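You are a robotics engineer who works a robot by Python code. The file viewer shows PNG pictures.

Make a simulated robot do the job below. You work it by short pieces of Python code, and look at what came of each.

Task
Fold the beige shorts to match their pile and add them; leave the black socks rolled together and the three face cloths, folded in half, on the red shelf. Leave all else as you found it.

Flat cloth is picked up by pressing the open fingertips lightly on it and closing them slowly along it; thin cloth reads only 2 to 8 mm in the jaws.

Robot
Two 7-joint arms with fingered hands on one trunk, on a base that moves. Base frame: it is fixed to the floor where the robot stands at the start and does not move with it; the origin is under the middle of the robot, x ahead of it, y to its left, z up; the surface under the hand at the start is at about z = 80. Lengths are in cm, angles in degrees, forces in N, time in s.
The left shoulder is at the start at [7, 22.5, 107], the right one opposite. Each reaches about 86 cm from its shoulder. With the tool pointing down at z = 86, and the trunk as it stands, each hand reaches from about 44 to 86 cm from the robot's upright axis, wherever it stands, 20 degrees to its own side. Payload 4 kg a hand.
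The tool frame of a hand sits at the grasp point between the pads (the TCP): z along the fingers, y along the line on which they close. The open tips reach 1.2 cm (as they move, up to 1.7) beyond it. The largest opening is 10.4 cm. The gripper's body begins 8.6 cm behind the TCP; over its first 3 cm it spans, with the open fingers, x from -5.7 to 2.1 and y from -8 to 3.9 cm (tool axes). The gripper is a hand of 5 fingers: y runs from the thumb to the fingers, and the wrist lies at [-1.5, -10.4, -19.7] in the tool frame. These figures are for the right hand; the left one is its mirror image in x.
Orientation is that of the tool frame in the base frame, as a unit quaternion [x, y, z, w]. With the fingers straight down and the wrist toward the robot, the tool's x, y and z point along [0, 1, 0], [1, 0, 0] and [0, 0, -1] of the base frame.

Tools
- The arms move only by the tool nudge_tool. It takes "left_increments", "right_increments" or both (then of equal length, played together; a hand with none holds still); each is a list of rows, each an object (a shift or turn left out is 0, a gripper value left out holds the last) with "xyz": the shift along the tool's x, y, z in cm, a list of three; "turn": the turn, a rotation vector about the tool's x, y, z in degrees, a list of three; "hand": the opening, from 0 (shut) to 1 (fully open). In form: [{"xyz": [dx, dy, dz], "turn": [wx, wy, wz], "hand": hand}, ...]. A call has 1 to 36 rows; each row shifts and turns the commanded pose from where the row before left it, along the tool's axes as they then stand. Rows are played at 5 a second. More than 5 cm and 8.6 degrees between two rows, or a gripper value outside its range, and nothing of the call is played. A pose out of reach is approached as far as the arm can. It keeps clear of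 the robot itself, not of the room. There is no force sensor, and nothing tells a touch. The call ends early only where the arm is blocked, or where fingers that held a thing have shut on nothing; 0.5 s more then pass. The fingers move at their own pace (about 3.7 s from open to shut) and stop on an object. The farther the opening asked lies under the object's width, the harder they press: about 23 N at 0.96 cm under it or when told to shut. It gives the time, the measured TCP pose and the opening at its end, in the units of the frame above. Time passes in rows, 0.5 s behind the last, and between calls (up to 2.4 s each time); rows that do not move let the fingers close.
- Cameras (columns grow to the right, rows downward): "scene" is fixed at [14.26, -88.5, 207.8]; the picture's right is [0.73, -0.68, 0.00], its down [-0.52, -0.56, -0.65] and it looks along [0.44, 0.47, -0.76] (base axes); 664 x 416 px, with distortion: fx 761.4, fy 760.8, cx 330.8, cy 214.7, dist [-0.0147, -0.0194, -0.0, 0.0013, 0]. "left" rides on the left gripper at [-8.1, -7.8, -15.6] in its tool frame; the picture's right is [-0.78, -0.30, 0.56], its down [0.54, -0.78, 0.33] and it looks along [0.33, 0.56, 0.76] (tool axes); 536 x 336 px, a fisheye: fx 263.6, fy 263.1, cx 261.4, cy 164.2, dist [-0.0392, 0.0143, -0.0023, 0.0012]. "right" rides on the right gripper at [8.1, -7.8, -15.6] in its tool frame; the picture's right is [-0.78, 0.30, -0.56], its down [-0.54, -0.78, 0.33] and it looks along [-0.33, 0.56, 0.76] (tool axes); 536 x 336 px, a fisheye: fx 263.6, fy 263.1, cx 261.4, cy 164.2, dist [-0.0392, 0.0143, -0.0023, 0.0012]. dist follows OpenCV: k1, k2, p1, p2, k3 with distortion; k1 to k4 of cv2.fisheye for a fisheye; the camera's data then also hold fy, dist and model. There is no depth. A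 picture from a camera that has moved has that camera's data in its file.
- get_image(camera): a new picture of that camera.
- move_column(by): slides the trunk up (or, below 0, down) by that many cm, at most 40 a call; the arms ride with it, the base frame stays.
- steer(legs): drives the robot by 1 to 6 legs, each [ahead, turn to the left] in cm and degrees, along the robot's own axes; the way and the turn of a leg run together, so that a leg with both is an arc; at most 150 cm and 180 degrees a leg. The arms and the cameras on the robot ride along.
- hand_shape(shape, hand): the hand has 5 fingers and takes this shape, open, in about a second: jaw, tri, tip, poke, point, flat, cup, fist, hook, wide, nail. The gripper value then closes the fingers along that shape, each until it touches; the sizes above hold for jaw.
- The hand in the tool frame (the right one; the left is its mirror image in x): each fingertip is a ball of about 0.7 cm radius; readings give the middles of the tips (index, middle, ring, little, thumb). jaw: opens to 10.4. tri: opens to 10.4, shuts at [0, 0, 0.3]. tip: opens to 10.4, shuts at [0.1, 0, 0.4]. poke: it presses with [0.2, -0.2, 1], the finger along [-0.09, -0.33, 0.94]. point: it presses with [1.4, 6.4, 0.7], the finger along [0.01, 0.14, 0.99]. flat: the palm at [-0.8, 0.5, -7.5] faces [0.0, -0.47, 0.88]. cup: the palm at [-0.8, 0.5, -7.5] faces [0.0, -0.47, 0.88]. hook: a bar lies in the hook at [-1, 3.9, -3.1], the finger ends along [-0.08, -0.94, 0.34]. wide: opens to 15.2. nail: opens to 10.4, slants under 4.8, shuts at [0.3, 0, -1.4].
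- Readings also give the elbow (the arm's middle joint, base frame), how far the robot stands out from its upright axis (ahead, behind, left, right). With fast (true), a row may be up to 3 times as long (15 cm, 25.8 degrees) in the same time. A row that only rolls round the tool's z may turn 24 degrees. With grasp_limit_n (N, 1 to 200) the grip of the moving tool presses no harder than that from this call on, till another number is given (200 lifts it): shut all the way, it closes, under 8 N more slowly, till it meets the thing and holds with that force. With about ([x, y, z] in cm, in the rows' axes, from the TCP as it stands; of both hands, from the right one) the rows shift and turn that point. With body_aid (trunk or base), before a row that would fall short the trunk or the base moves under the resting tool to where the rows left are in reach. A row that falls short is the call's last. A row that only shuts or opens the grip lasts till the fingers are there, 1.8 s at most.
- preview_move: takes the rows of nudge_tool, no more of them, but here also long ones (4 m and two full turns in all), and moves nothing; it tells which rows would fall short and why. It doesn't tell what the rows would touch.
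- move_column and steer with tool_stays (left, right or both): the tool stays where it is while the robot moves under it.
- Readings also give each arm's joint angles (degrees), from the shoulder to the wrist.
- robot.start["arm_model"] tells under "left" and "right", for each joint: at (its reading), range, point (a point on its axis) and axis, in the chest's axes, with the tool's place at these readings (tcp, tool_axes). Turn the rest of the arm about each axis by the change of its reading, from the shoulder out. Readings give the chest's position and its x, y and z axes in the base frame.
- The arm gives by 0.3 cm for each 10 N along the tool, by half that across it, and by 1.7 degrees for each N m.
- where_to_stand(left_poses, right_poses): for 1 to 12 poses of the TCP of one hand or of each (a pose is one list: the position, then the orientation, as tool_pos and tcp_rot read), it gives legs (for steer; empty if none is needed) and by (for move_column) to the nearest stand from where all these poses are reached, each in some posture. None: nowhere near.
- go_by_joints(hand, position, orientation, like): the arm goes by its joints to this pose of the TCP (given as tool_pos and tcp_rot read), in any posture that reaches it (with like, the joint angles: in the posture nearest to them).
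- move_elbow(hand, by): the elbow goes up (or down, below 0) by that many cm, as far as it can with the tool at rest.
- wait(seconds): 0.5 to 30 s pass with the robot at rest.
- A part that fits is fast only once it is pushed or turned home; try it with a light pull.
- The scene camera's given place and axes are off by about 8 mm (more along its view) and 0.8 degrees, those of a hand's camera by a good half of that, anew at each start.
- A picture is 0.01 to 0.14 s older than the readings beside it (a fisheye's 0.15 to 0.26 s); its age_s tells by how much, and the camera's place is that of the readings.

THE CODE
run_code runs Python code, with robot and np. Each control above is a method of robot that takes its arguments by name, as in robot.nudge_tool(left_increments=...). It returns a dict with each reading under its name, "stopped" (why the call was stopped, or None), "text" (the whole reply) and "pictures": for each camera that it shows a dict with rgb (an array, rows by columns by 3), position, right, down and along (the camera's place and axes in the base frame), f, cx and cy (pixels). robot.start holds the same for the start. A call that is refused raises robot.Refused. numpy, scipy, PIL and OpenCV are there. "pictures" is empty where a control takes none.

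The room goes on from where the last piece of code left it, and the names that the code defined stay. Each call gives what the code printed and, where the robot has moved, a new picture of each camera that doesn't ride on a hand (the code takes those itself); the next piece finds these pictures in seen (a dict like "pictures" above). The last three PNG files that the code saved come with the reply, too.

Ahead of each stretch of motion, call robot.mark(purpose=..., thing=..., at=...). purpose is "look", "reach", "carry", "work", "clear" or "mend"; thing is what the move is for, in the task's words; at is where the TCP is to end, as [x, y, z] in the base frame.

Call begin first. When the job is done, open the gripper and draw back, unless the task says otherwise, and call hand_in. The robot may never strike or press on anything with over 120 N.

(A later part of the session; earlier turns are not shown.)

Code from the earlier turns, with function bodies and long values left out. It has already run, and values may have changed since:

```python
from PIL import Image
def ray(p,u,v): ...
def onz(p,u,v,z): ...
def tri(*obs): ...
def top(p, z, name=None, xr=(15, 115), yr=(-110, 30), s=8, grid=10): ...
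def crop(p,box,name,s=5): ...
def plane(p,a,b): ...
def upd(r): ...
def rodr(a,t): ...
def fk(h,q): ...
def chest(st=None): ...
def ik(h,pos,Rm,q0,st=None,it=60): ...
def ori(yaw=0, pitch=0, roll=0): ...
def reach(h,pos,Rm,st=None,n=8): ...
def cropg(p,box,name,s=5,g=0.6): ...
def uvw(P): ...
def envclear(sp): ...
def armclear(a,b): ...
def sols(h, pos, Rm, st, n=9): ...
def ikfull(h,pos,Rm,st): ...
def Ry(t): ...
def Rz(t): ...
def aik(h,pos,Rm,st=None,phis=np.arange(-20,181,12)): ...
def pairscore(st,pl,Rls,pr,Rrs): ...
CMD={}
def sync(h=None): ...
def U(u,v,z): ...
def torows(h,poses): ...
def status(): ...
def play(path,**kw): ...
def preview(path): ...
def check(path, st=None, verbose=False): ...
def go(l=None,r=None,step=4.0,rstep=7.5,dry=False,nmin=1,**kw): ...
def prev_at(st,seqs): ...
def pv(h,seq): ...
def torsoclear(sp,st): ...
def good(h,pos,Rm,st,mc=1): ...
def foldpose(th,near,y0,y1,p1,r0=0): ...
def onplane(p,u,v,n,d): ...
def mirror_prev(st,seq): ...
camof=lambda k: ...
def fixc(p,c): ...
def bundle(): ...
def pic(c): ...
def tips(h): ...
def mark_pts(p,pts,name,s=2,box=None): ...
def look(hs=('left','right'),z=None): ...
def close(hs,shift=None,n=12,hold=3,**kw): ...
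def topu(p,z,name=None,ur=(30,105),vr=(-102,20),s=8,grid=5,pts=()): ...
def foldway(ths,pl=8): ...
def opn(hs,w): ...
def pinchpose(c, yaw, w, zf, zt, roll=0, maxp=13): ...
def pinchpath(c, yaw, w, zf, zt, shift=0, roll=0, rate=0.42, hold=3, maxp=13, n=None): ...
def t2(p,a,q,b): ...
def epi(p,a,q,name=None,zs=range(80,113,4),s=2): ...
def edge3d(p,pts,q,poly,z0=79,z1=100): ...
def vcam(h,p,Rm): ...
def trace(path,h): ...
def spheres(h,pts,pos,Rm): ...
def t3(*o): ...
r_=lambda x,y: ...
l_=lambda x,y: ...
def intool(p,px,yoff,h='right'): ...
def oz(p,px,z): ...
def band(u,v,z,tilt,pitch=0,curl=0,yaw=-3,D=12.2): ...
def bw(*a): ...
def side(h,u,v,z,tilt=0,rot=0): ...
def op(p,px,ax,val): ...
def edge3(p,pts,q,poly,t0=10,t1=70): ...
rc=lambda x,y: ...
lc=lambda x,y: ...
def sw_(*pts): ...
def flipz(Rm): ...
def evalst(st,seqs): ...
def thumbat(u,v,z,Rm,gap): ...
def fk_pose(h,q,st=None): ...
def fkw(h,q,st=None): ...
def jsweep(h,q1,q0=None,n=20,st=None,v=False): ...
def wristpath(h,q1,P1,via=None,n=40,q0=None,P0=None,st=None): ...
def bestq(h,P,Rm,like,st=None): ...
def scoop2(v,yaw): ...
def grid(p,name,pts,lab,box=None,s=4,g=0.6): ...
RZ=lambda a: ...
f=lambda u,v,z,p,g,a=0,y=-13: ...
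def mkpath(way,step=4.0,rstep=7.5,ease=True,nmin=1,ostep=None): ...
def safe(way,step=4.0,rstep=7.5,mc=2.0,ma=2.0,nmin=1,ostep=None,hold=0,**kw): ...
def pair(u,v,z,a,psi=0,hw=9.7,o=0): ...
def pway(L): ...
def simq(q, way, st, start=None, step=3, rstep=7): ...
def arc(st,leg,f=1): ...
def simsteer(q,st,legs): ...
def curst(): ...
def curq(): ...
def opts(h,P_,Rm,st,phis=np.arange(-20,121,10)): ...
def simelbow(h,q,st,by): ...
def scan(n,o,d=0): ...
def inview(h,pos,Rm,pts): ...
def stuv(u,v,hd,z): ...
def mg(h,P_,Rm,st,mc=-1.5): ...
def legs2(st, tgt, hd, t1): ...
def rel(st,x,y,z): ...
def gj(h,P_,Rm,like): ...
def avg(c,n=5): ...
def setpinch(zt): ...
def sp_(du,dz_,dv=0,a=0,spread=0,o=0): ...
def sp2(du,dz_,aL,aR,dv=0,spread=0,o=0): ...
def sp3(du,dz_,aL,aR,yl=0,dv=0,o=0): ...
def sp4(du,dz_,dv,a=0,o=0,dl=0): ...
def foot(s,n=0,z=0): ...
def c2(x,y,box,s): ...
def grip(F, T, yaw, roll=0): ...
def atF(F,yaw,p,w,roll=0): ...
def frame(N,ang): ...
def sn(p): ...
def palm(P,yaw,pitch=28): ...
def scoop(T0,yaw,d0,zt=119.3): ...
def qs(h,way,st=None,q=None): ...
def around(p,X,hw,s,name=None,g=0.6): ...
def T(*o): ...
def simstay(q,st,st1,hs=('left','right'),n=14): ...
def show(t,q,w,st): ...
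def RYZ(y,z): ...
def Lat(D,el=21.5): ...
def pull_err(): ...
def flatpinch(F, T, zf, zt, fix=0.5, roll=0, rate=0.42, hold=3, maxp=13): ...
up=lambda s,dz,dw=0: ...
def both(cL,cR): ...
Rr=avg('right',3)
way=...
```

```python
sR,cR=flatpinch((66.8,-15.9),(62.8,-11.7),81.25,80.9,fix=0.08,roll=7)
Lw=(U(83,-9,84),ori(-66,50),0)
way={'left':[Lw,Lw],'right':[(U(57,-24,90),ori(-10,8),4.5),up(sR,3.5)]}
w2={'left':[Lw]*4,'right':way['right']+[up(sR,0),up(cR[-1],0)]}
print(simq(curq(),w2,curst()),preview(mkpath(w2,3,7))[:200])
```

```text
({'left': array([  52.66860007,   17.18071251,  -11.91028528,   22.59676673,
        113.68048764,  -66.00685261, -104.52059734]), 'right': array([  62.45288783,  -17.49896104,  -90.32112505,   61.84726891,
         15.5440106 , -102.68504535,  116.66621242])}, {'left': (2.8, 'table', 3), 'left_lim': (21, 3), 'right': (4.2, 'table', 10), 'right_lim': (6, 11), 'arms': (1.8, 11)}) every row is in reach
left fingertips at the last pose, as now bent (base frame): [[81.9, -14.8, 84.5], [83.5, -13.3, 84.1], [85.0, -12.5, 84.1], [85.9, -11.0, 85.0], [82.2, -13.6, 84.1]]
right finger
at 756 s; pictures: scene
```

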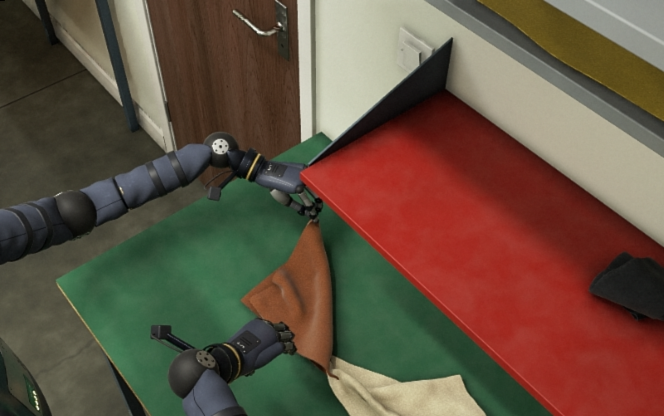

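```python
def pair(q,st):
    s={}
    for h in q: x,Rr_,pts=fkw(h,q[h],st); s[h]=spheres(h,pts,x,Rr_)
    D=np.linalg.norm(s['left'][:,None,:3]-s['right'][None,:,:3],axis=2)-s['left'][:,None,3]-s['right'][None,:,3]
    i,j=np.unravel_index(D.argmin(),D.shape); return round(D.min(),1),i,j,uvw(s['left'][i,:3]).round(),uvw(s['right'][j,:3]).round(),s['left'][i,3],s['right'][j,3]
for Lw in [(U(83,-9,84),ori(-66,50),0),(U(82,-5,84),ori(-70,50),0)]:
  for F,T_ in [((66.8,-15.9),(62.8,-11.7)),((67.0,-15.5),(62.2,-11.7))]:
    sR,cR=flatpinch(F,T_,81.25,80.9,fix=0.08,roll=7)
    w2={'left':[Lw]*4,'right':[(U(57,-24,90),ori(-10,8),4.5),up(sR,3.5),up(sR,0),up(cR[-1],0)]}
    q,w=simq(curq(),w2,curst()); print(w,pair(q,curst()))
```

```text
{'left': (2.8, 'table', 3), 'left_lim': (21, 3), 'right': (4.2, 'table', 10), 'right_lim': (6, 11), 'arms': (1.8, 11)} (np.float64(1.8), np.int64(6), np.int64(14), array([57., 10., 94.]), array([60.,  1., 97.]), np.float64(5.0), np.float64(2.8))
{'left': (2.8, 'table', 3), 'left_lim': (20, 3), 'right': (4.2, 'table', 10), 'right_lim': (10, 11), 'arms': (1.8, 11)} (np.float64(1.8), np.int64(6), np.int64(14), array([57., 10., 94.]), array([57.,  0., 97.]), np.float64(5.0), np.float64(2.8))
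{'left': (2.8, 'table', 3), 'left_lim': (5, 3), 'right': (4.2, 'table', 10), 'right_lim': (6, 11), 'arms': (3.5, 11), 'left_un': (0.4, 3)} (np.float64(3.5), np.int64(6), np.int64(14), array([58., 12., 97.]), array([60.,  1., 97.]), np.float64(5.0), np.float64(2.8))
{'left': (2.8, 'table', 3), 'left_lim': (5, 3), 'right': (4.2, 'table', 10), 'right_lim': (10, 11), 'arms': (3.9, 11), 'left_un': (0.4, 3)} (np.float64(3.9), np.int64(6), np.int64(14), array([58., 12., 97.]), array([57.,  0., 97.]), np.float64(5.0), np.float64(2.8))
at 756 s; pictures: none, as the robot has not moved
```

```python
Lw=(U(81.5,-6.5,85),ori(-68,48),0)
sR,cR=flatpinch((66.8,-15.9),(62.8,-11.7),81.25,80.9,fix=0.08,roll=7,maxp=7)
w2={'left':[Lw]*4,'right':[(U(57,-24,90),ori(-10,8),4.5),up(sR,3.5),up(sR,0),up(cR[-1],0)]}
q,w=simq(curq(),w2,curst()); print(w,pair(q,curst()))
robot.mark(purpose='reach',thing='brown face cloth',at=sR[0].tolist())
ok=safe({'left':[Lw]*2,'right':w2['right'][:2]},step=2.5,rstep=7,mc=0,ma=2.5,ostep=0.5)
Rr=avg('right',4); topu(Rr,80.8,'a.png',ur=(56,74),vr=(-24,-4),s=45,pts=[U(66.8,-15.9,81),U(62.8,-11.7,81)])
```

```text
{'left': (4.0, 'table', 3), 'left_lim': (31, 3), 'right': (4.1, 'table', 10), 'right_lim': (7, 11), 'arms': (5.9, 11)} (np.float64(5.9), np.int64(14), np.int64(14), array([66.,  6., 90.]), array([61., -0., 98.]), np.float64(2.8), np.float64(2.8))
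(10, {'left': (4.0, 'table', 3), 'right': (7.7, 'table', 9), 'arms': (9.5, 9)}, {'left': [44.0, 9.0, 97.0], 'right': [39.0, -38.0, 103.0]})
left [ 81.03 -10.88  85.04] err [-0.01 -0.05  0.04] 0.4 w 0.0 elbow [44.1, 9.0, 97.3] q [49.0, 21.0, -13.0, 32.0, 112.0, -68.0, -98.0]
right [ 64.01 -17.26  84.95] err [ 0.04 -0.03  0.01] 0.1 w 4.33 elbow [39.41, -38.5, 105.1] q [70.0, -13.0, -88.0, 66.0, 29.0, -101.0, 115.0]
base [6.21, -18.03, -11.7] chest [6.1, -17.94, 115.98] t 758.8
at 759 s; pictures: scene, a.png
```

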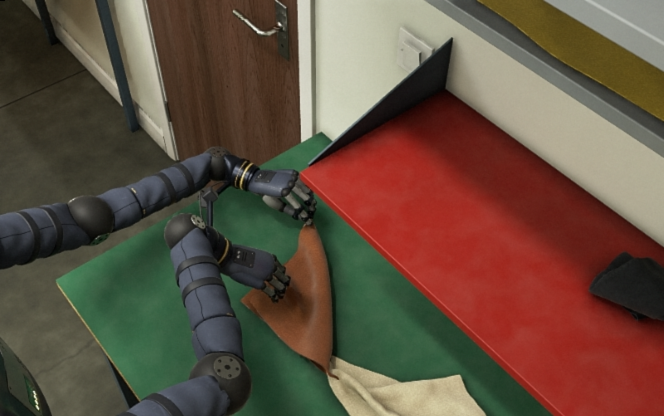

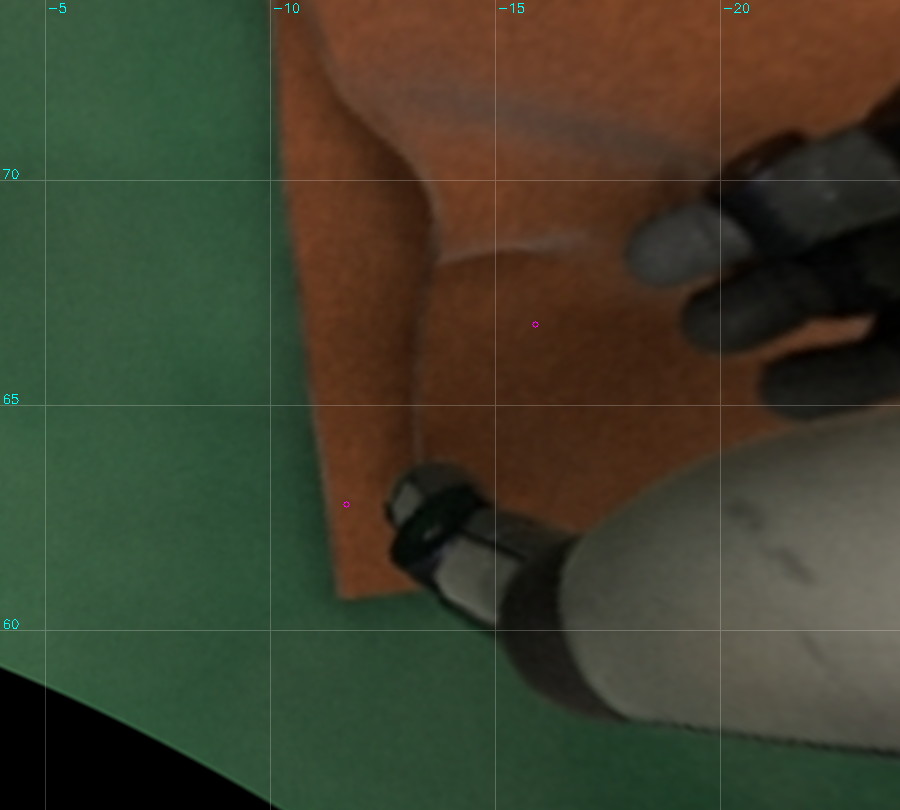

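```python
sR,cR=flatpinch((66.9,-16.4),(63.0,-12.1),81.25,80.9,fix=0.08,roll=7,maxp=7)
ok=safe({'right':[up(sR,0)]},step=1.2,mc=0,hold=1)
print([uvw(t).round(2) for t in tips('right')[[0,1,2,4]]])
Rr=avg('right',2); im1,_=around(Rr,sR[0],70,5)
if ok:
    robot.mark(purpose='work',thing='brown face cloth',at=cR[-1][0].tolist())
    ok=play({'right':cR}); status()
Rr=avg('right',2); im2,_=around(Rr,cR[-1][0],70,5); Image.fromarray(np.hstack([im1,im2])).save('a.png')
if ok: ok=safe({'right':[(CMD['right'][0]+np.array([-1,-1.5,3.5]),ori(-35,12,5),0)]},step=1.3,mc=0)
Rr=avg('right',2); L=avg('left',2); im1,_=around(Rr,CMD['right'][0],110,3); im2,_=around(L,CMD['right'][0],55,6); Image.fromarray(np.hstack([im1,im2])).save('b.png')
```

```text
(5, {'left': (4.0, 'table', 0), 'right': (4.2, 'table', 4), 'arms': (7.0, 4)}, {'left': [44.0, 9.0, 97.0], 'right': [39.0, -38.0, 104.0]})
left [ 81.01 -10.86  85.05] err [-0.03 -0.03  0.05] 0.4 w 0.0 elbow [44.1, 9.0, 97.3] q [49.0, 21.0, -13.0, 32.0, 112.0, -68.0, -98.0]
right [ 64.1  -17.71  81.61] err [ 0.   -0.02  0.17] 0.1 w 4.37 elbow [38.7, -38.0, 103.4] q [67.0, -13.0, -89.0, 62.0, 26.0, -98.0, 116.0]
base [6.21, -18.03, -11.7] chest [6.07, -17.9, 115.98] t 760.5
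[array([ 67.32, -15.91,  81.43]), array([ 66.2 , -17.13,  81.31]), array([ 64.85, -18.34,  81.53]), array([ 63.  , -12.13,  81.08])]
left [ 80.99 -10.91  85.08] err [-0.05 -0.08  0.08] 0.3 w 0.0 elbow [44.1, 9.0, 97.3] q [49.0, 21.0, -13.0, 32.0, 112.0, -68.0, -98.0]
right [ 62.98 -16.42  81.57] err [ 0.02 -0.14  0.28] 0.3 w 0.47 elbow [38.4, -36.7, 103.1] q [66.0, -16.0, -91.0, 63.0, 24.0, -100.0, 118.0]
base [6.21, -18.03, -11.7] chest [6.05, -17.96, 115.98] t 763.8
(5, {'left': (4.0, 'table', 0), 'right': (4.5, 'table', 0), 'arms': (6.4, 0)}, {'left': [44.0, 9.0, 97.0], 'right': [39.0, -42.0, 105.0]})
left [ 81.04 -10.85  85.04] err [ 0.   -0.02  0.04] 0.4 w 0.0 elbow [44.0, 9.0, 97.2] q [49.0, 21.0, -13.0, 32.0, 112.0, -68.0, -98.0]
right [ 61.99 -17.88  84.83] err [ 0.03 -0.1   0.04] 0.4 w 0.08 elbow [39.5, -41.8, 105.1] q [71.0, -7.0, -94.0, 80.0, 24.0, -99.0, 111.0]
base [6.21, -18.03, -11.7] chest [6.11, -17.9, 115.92] t 765.3
at 765 s; pictures: scene, a.png, b.png
```

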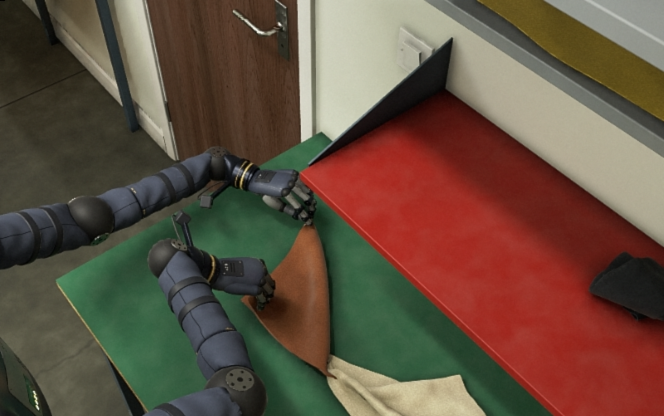

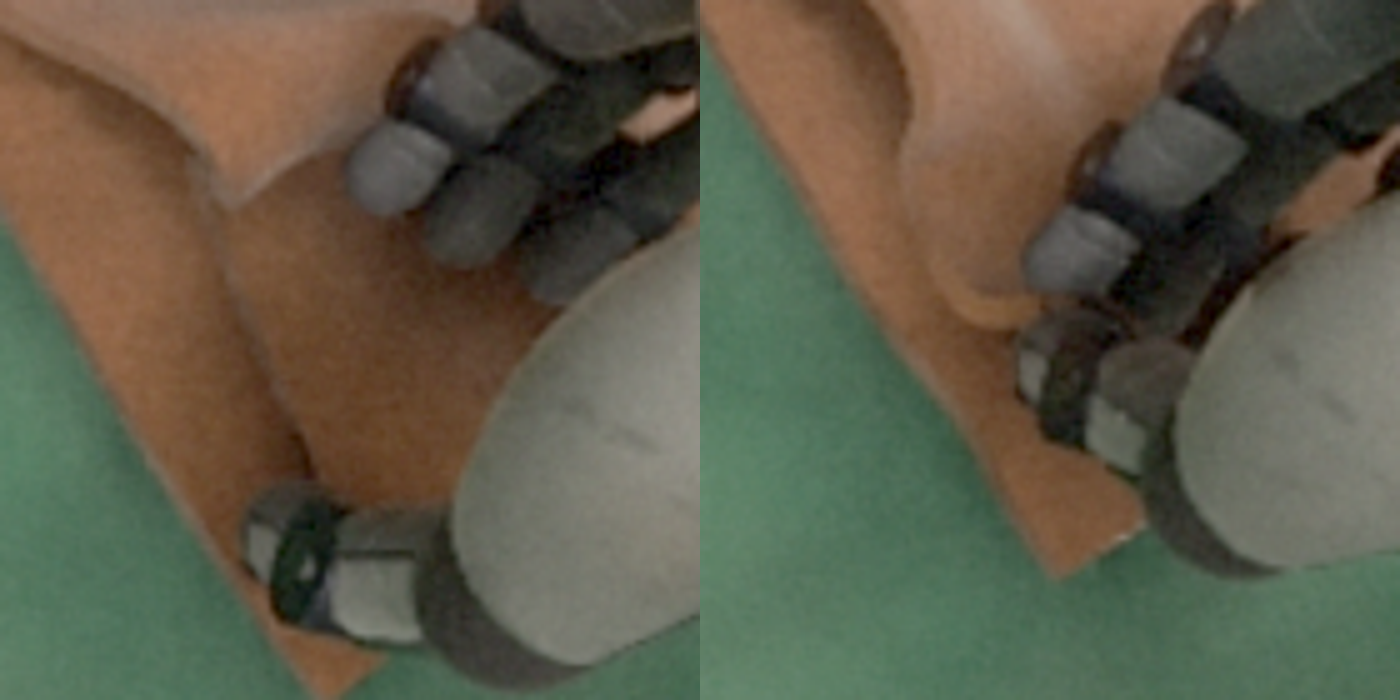

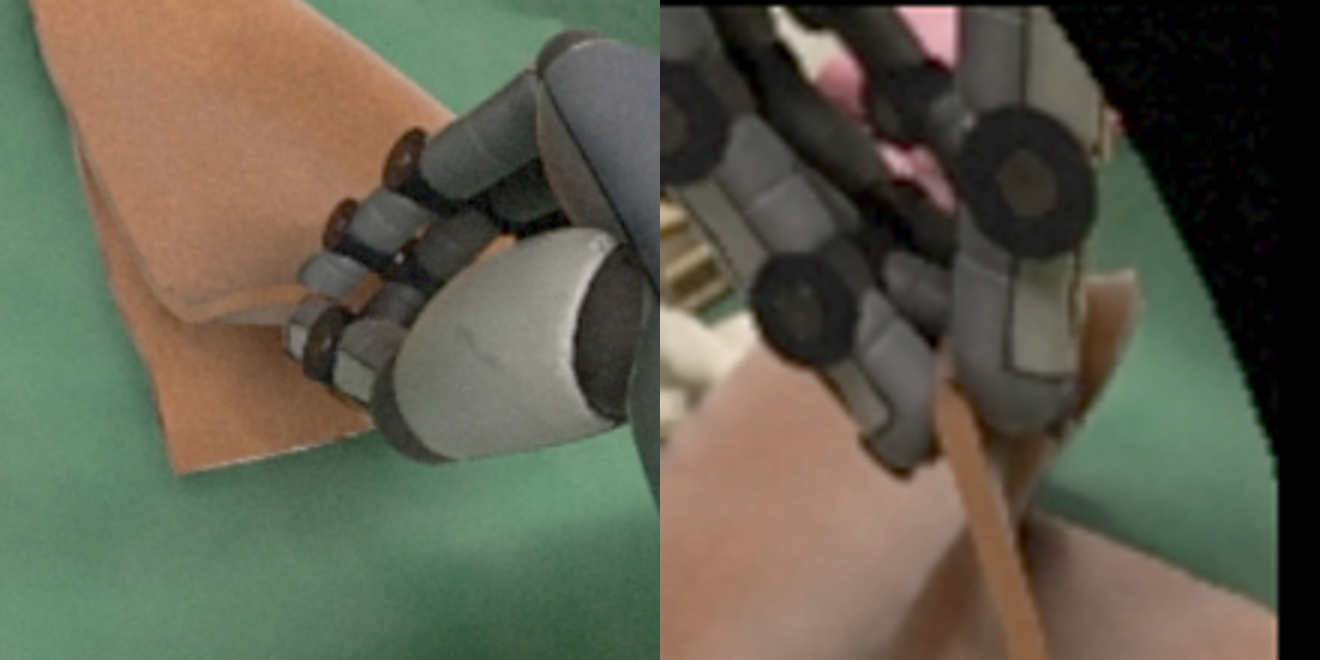

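```python
wl={'left':[(U(77,-6,91),ori(-62,44),0),(U(69,-8,99),ori(-50,42),0),(U(62,-15,110),ori(-32,45),0)],
    'right':[(U(60.5,-18,90),ori(-15,20),0),(U(59,-26,98),ori(8,32),0),(U(62,-36,110),ori(18,45),0)]}
p=mkpath(wl,2.5,6); print([round(np.linalg.norm(a[0]-b[0]),1) for a,b in zip(p['left'],p['right'])])
q1,w=simq(curq(),wl,curst()); show('lift',q1,w,curst())
robot.mark(purpose='carry',thing='brown face cloth',at=U(84.5,-51,119.5).tolist())
ok=safe(wl,step=2.5,rstep=6,mc=1)
L=avg('left',2); Rr=avg('right',2); S=avg('scene',2)
cropg(L,(0,0,536,336),'a.png',2,0.7); cropg(Rr,(0,0,536,336),'b.png',2,0.7); around(S,U(62,-25,100),110,4,'c.png',0.7);
```

```text
[np.float64(20.4), np.float64(20.5), np.float64(20.5), np.float64(20.4), np.float64(20.3), np.float64(20.3), np.float64(20.3), np.float64(20.4), np.float64(20.6), np.float64(20.8), np.float64(21.0), np.float64(21.0), np.float64(21.0), np.float64(21.0), np.float64(21.0), np.float64(21.0)]
lift {'l': ([34, 27, -22, 137, 18, -73, 28], [38, 15, 92]), 'r': ([99, 59, -99, 127, 11, -38, 86], [25, -71, 119])} {'left': (5.0, 'table', 0), 'left_lim': (7, 13), 'right': (1.3, 'sideshelf', 13), 'right_lim': (13, 9), 'arms': (8.9, 0)}
(16, {'left': (4.9, 'table', 0), 'right': (1.3, 'sideshelf', 15), 'arms': (8.8, 0)}, {'left': [38.0, 13.0, 92.0], 'right': [21.0, -72.0, 119.0]})
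left [ 61.12 -18.27 110.1 ] err [0.01 0.01 0.1 ] 0.2 w 0.0 elbow [38.2, 12.6, 92.1] q [34.0, 26.0, -21.0, 136.0, 18.0, -73.0, 27.0]
right [ 60.   -39.34 110.05] err [ 0.   -0.09  0.05] 0.1 w 0.0 elbow [21.1, -71.9, 117.4] q [95.0, 59.0, -94.0, 126.0, 13.0, -38.0, 82.0]
base [6.21, -18.03, -11.7] chest [6.1, -17.92, 115.9] t 769.2
at 770 s; pictures: scene, a.png, b.png, c.png
```

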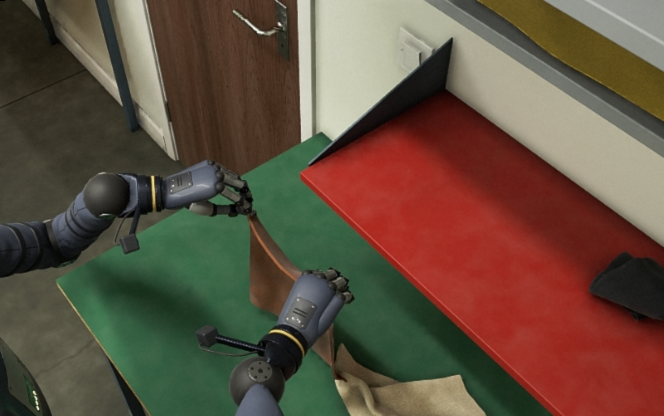

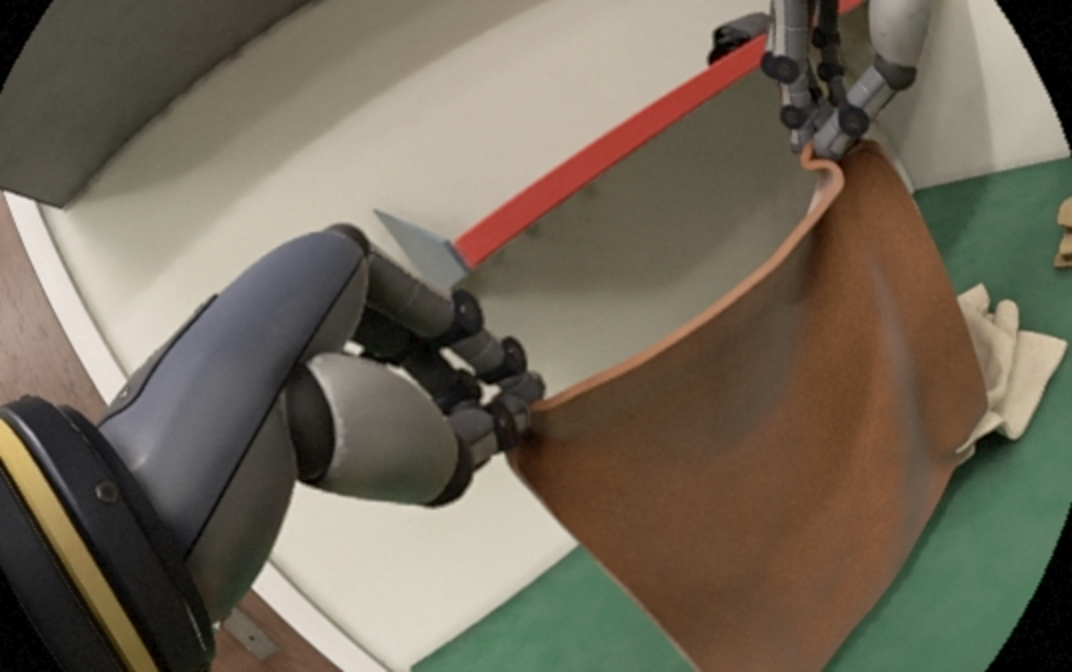

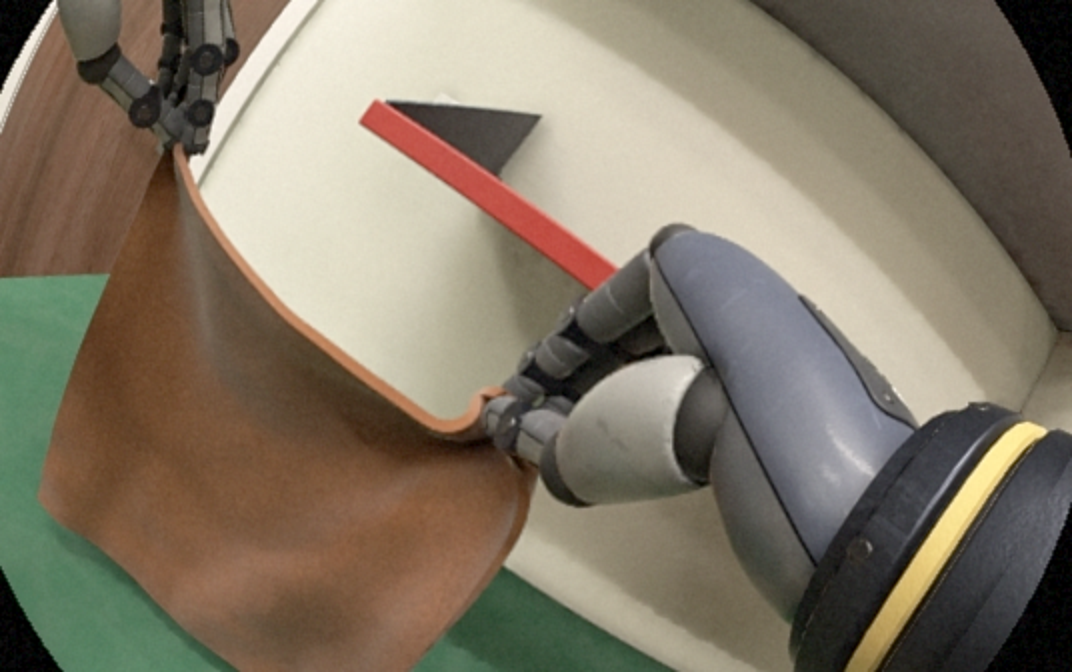

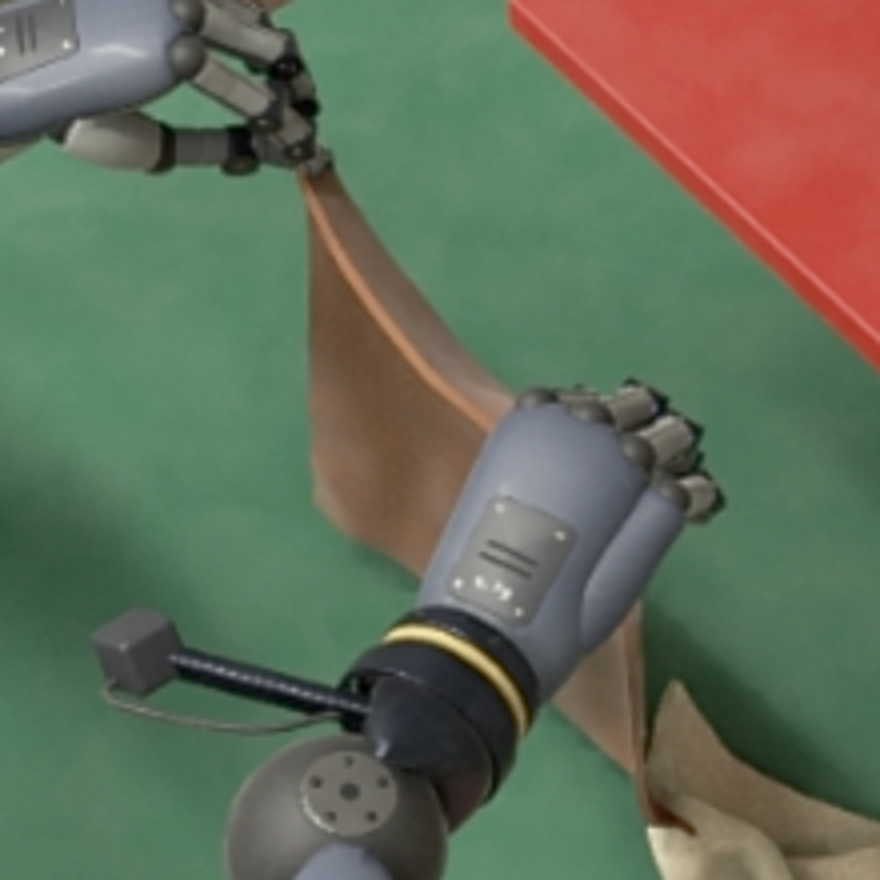

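```python
r=upd(robot.move_elbow(hand='right',by=-20)); print(r['stopped']); status()
w2={'left':[(U(63,-17,120),ori(-28,47),0),(U(64,-21,134),ori(-25,50),0)],'right':[(U(63,-38.5,120),ori(14,47),0),(U(64,-43,134),ori(10,50),0)]}
q2,w=simq(curq(),w2,curst()); show('high',q2,w,curst())
s1,w=simsteer(q2,curst(),[[17,0]]); print(s1,w,[uvw(fkw(h,q2[h],s1)[0]).round() for h in q2])
ok=safe(w2,step=3,rstep=6,mc=4)
look(('left','right'));
```

```text
None
left [ 61.12 -18.25 110.04] err [0.01 0.03 0.04] 0.2 w 0.0 elbow [38.2, 12.6, 92.1] q [34.0, 26.0, -21.0, 136.0, 18.0, -73.0, 27.0]
right [ 60.03 -39.32 109.98] err [ 0.03 -0.07 -0.02] 0.4 w 0.0 elbow [23.0, -64.4, 97.3] q [42.0, 38.0, -29.0, 126.0, 33.0, -56.0, 28.0]
base [6.21, -18.03, -11.7] chest [6.12, -17.92, 115.9] t 773.7
high {'l': ([79, 8, -26, 114, 15, -97, 29], [50, 2, 111]), 'r': ([78, 35, -24, 109, 46, -75, 25], [35, -63, 112])} {'left': (6.5, 'table', 0), 'left_lim': (8, 0), 'right': (7.2, 'red', 0), 'right_lim': (18, 0), 'arms': (11.0, 9)}
(np.float64(22.85678778057002), np.float64(-21.477384021060715), -11.7, 115.9) {'left': (9.9, 'red', np.float64(1.0)), 'right': (9.0, 'sideshelf', np.float64(0.0)), 'base': (np.float64(5.7), 'leg')} [array([ 81., -24., 134.]), array([ 81., -46., 134.])]
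(10, {'left': (6.5, 'table', 0), 'right': (7.3, 'red', 0), 'arms': (11.0, 9)}, {'left': [50.0, -1.0, 111.0], 'right': [31.0, -65.0, 112.0]})
left [ 62.79 -24.43 134.03] err [-0.   -0.05  0.03] 0.3 w 0.0 elbow [50.5, 2.3, 113.0] q [82.0, 13.0, -31.0, 114.0, 20.0, -95.0, 36.0]
right [ 61.6  -46.42 134.04] err [-0.02 -0.08  0.04] 0.3 w 0.0 elbow [31.5, -64.6, 112.0] q [78.0, 34.0, -24.0, 108.0, 47.0, -75.0, 25.0]
base [6.21, -18.03, -11.7] chest [6.1, -17.93, 115.91] t 776.2
at 777 s; pictures: scene, a.png, b.png
```

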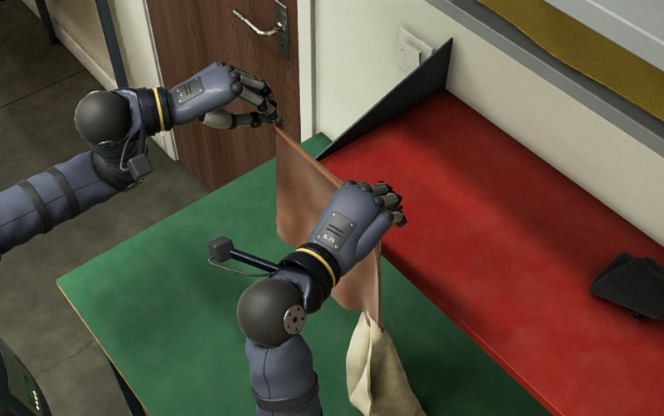

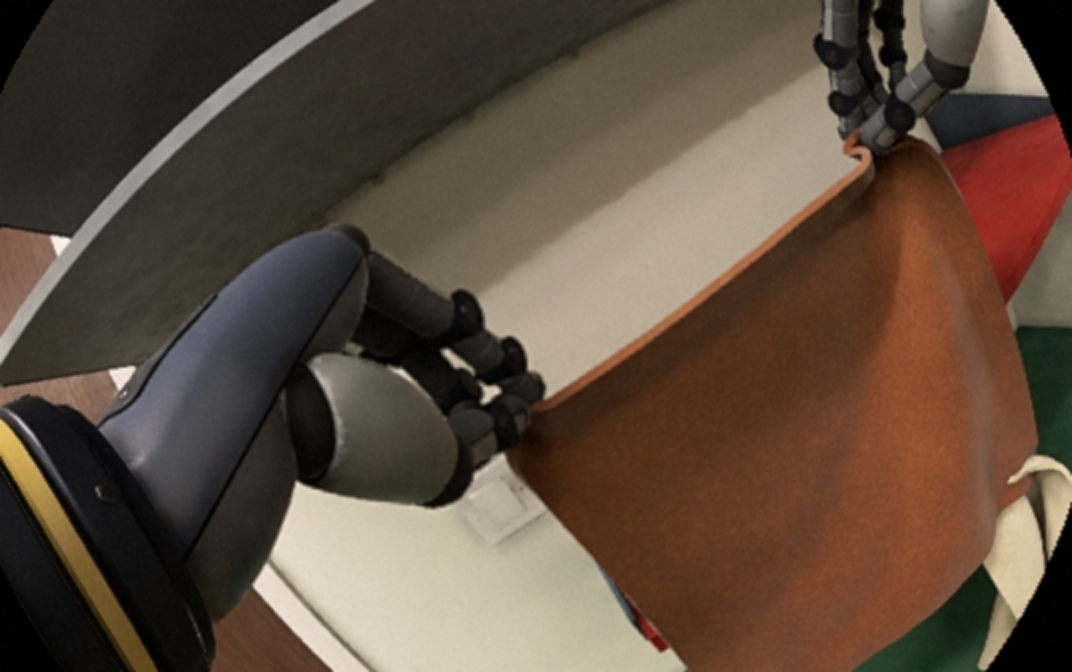

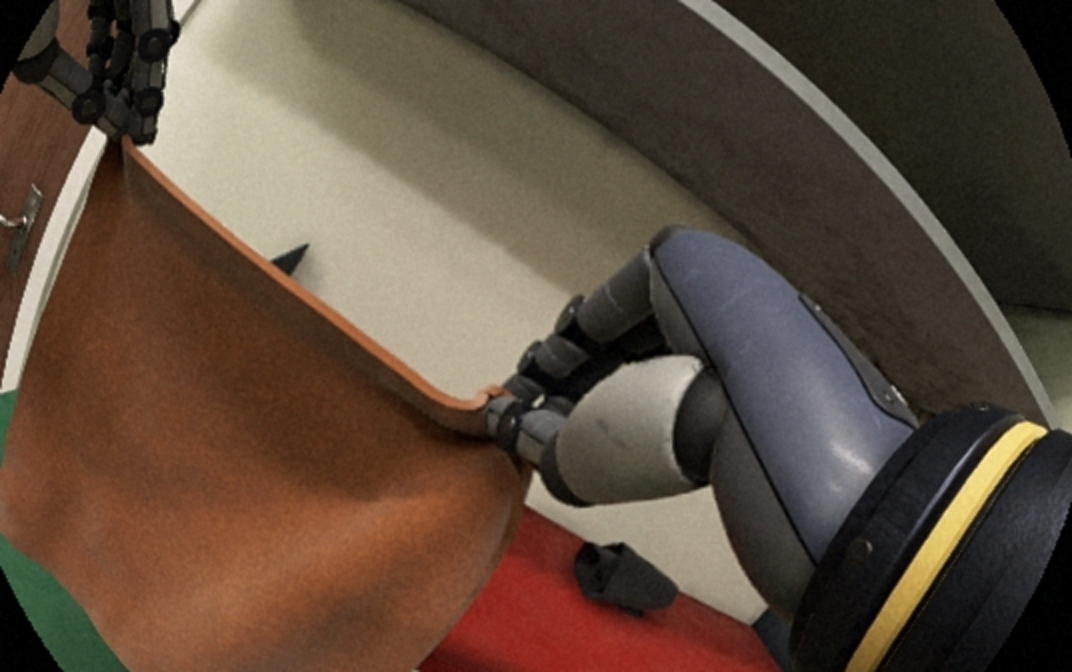

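```python
s1,w=simsteer(curq(),curst(),[[17,-2.5]]); print(s1,w,[uvw(fkw(h,curq()[h],s1)[0]).round(1) for h in q2])
r=upd(robot.steer(legs=[[17,-2.5]])); sync(); print(r['stopped']); status()
print([uvw(CMD[h][0]).round(1) for h in CMD])
look(('left','right'));
```

```text
(np.float64(22.776307773801754), np.float64(-21.83940919113633), -14.2, 115.91) {'left': (9.7, 'red', np.float64(1.0)), 'right': (9.0, 'sideshelf', np.float64(0.0)), 'base': (np.float64(6.0), 'leg')} [array([ 80.6, -26.4, 134. ]), array([ 79.7, -48.5, 134. ])]
None
left [ 78.84 -30.83 134.09] err [0. 0. 0.] 0.0 w 0.0 elbow [67.9, -3.5, 113.0] q [82.0, 13.0, -31.0, 114.0, 20.0, -95.0, 35.0]
right [ 76.71 -52.72 134.05] err [0. 0. 0.] 0.0 w 0.0 elbow [45.9, -69.6, 112.0] q [78.0, 34.0, -24.0, 108.0, 47.0, -75.0, 25.0]
base [22.2, -21.57, -14.3] chest [22.52, -21.76, 115.91] t 780.4
[array([ 80.4, -26.6, 134.1]), array([ 79.4, -48.6, 134. ])]
at 781 s; pictures: scene, a.png, b.png
```

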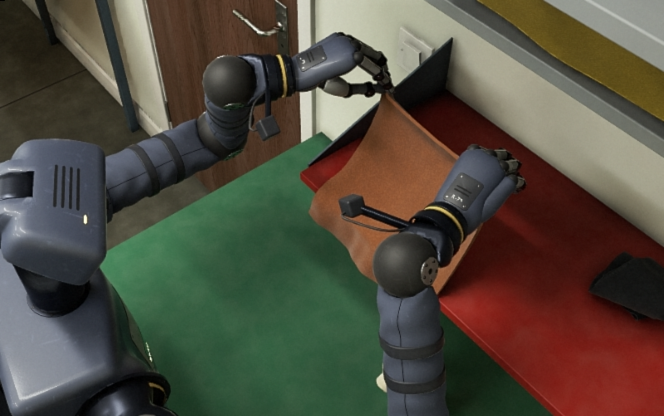

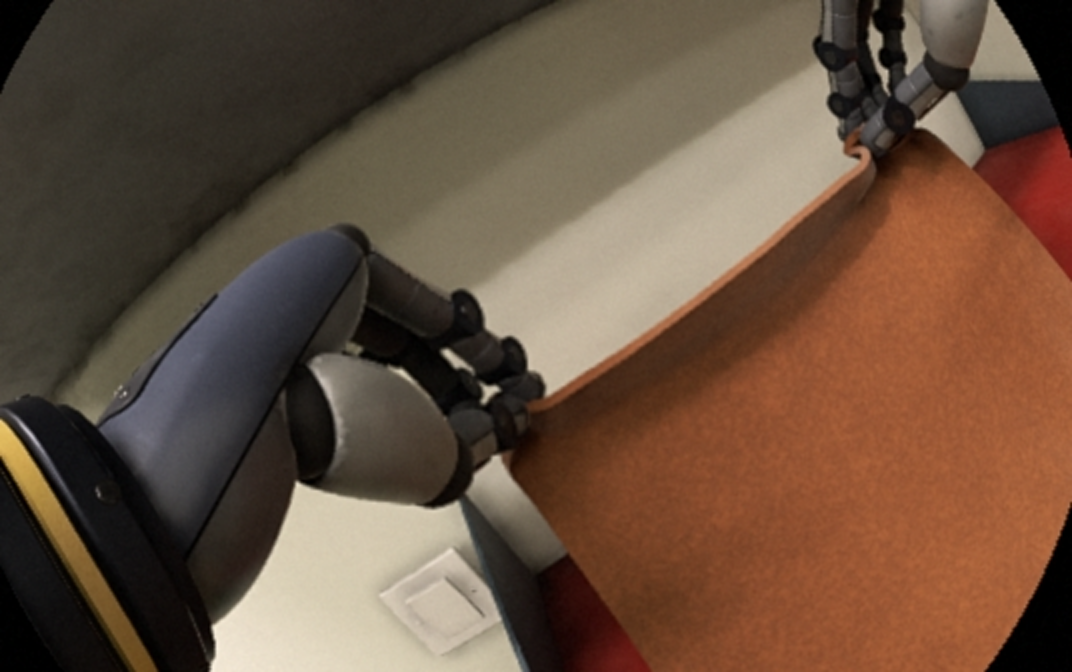

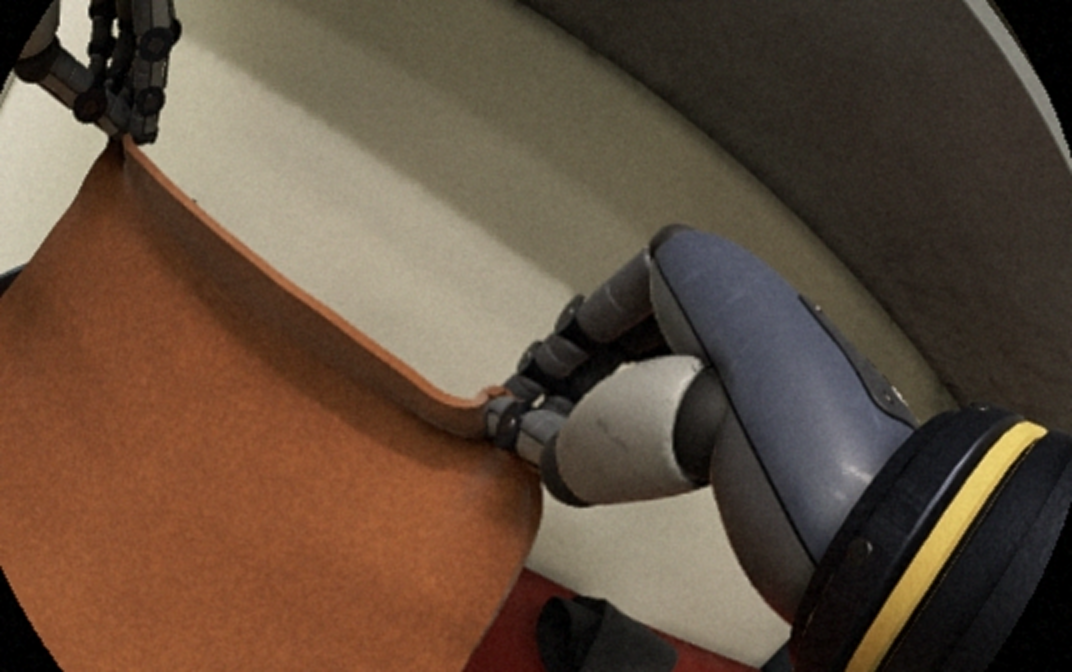

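```python
s0=curst(); s2=(*s0[:3],s0[3]+9); q2,w=simstay(curq(),s0,s2,hs=()); show('up',q2,w,s2)
w6={'left':[(U(87,-27,141),ori(-22,54),0),(U(92,-28.5,139),ori(-20,55),0)],
    'right':[(U(89,-48.7,144),ori(10,58),0),(U(98,-48.2,145.5),ori(10,64),0)]}
print([round(np.linalg.norm(a[0]-b[0]),1) for a,b in zip(w6['left'],w6['right'])])
q6,w=simq(q2,w6,s2); show('in',q6,w,s2)
r=upd(robot.move_column(by=9)); sync(); status()
ok=safe(w6,step=1.6,rstep=6,mc=2)
S=avg('scene',2); around(S,U(82,-42,122),130,4,'c.png',0.7); look(('left','right'));
```

```text
up {'l': ([82, 13, -31, 114, 20, -95, 35], [67, 0, 122]), 'r': ([78, 34, -24, 108, 47, -75, 25], [49, -67, 121])} {'left': (5.7, 'upper', 1.0), 'right': (5.8, 'upper', 1.0)}
[np.float64(22.0), np.float64(21.6)]
in {'l': ([76, 12, -38, 97, 4, -73, 39], [67, 0, 119]), 'r': ([83, 18, -29, 67, 46, -37, 2], [55, -59, 123])} {'left': (6.1, 'upper', 0), 'left_lim': (22, 0), 'right': (4.9, 'upper', 7), 'right_lim': (38, 0), 'arms': (9.0, 6)}
left [ 78.96 -30.86 142.93] err [0. 0. 0.] 0.0 w 0.0 elbow [67.8, -3.5, 122.0] q [82.0, 13.0, -31.0, 114.0, 20.0, -94.0, 36.0]
right [ 76.88 -52.75 142.91] err [0. 0. 0.] 0.0 w 0.0 elbow [45.9, -69.6, 120.9] q [78.0, 34.0, -24.0, 108.0, 46.0, -74.0, 25.0]
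base [22.19, -21.57, -14.3] chest [22.64, -21.79, 124.94] t 784.8
(13, {'left': (6.0, 'upper', 0), 'right': (4.9, 'upper', 12), 'arms': (9.0, 11)}, {'left': [67.0, -4.0, 118.0], 'right': [52.0, -62.0, 123.0]})
left [ 90.33 -33.33 139.1 ] err [-0.02  0.02  0.1 ] 0.4 w 0.0 elbow [67.3, -4.2, 118.3] q [75.0, 12.0, -37.0, 98.0, 4.0, -74.0, 38.0]
right [ 95.21 -53.33 145.59] err [-0.09  0.02  0.09] 0.1 w 0.0 elbow [52.1, -62.1, 122.6] q [83.0, 18.0, -28.0, 68.0, 45.0, -38.0, 3.0]
base [22.19, -21.57, -14.3] chest [22.6, -21.77, 124.94] t 788.2
at 789 s; pictures: scene, c.png, a.png, b.png
```

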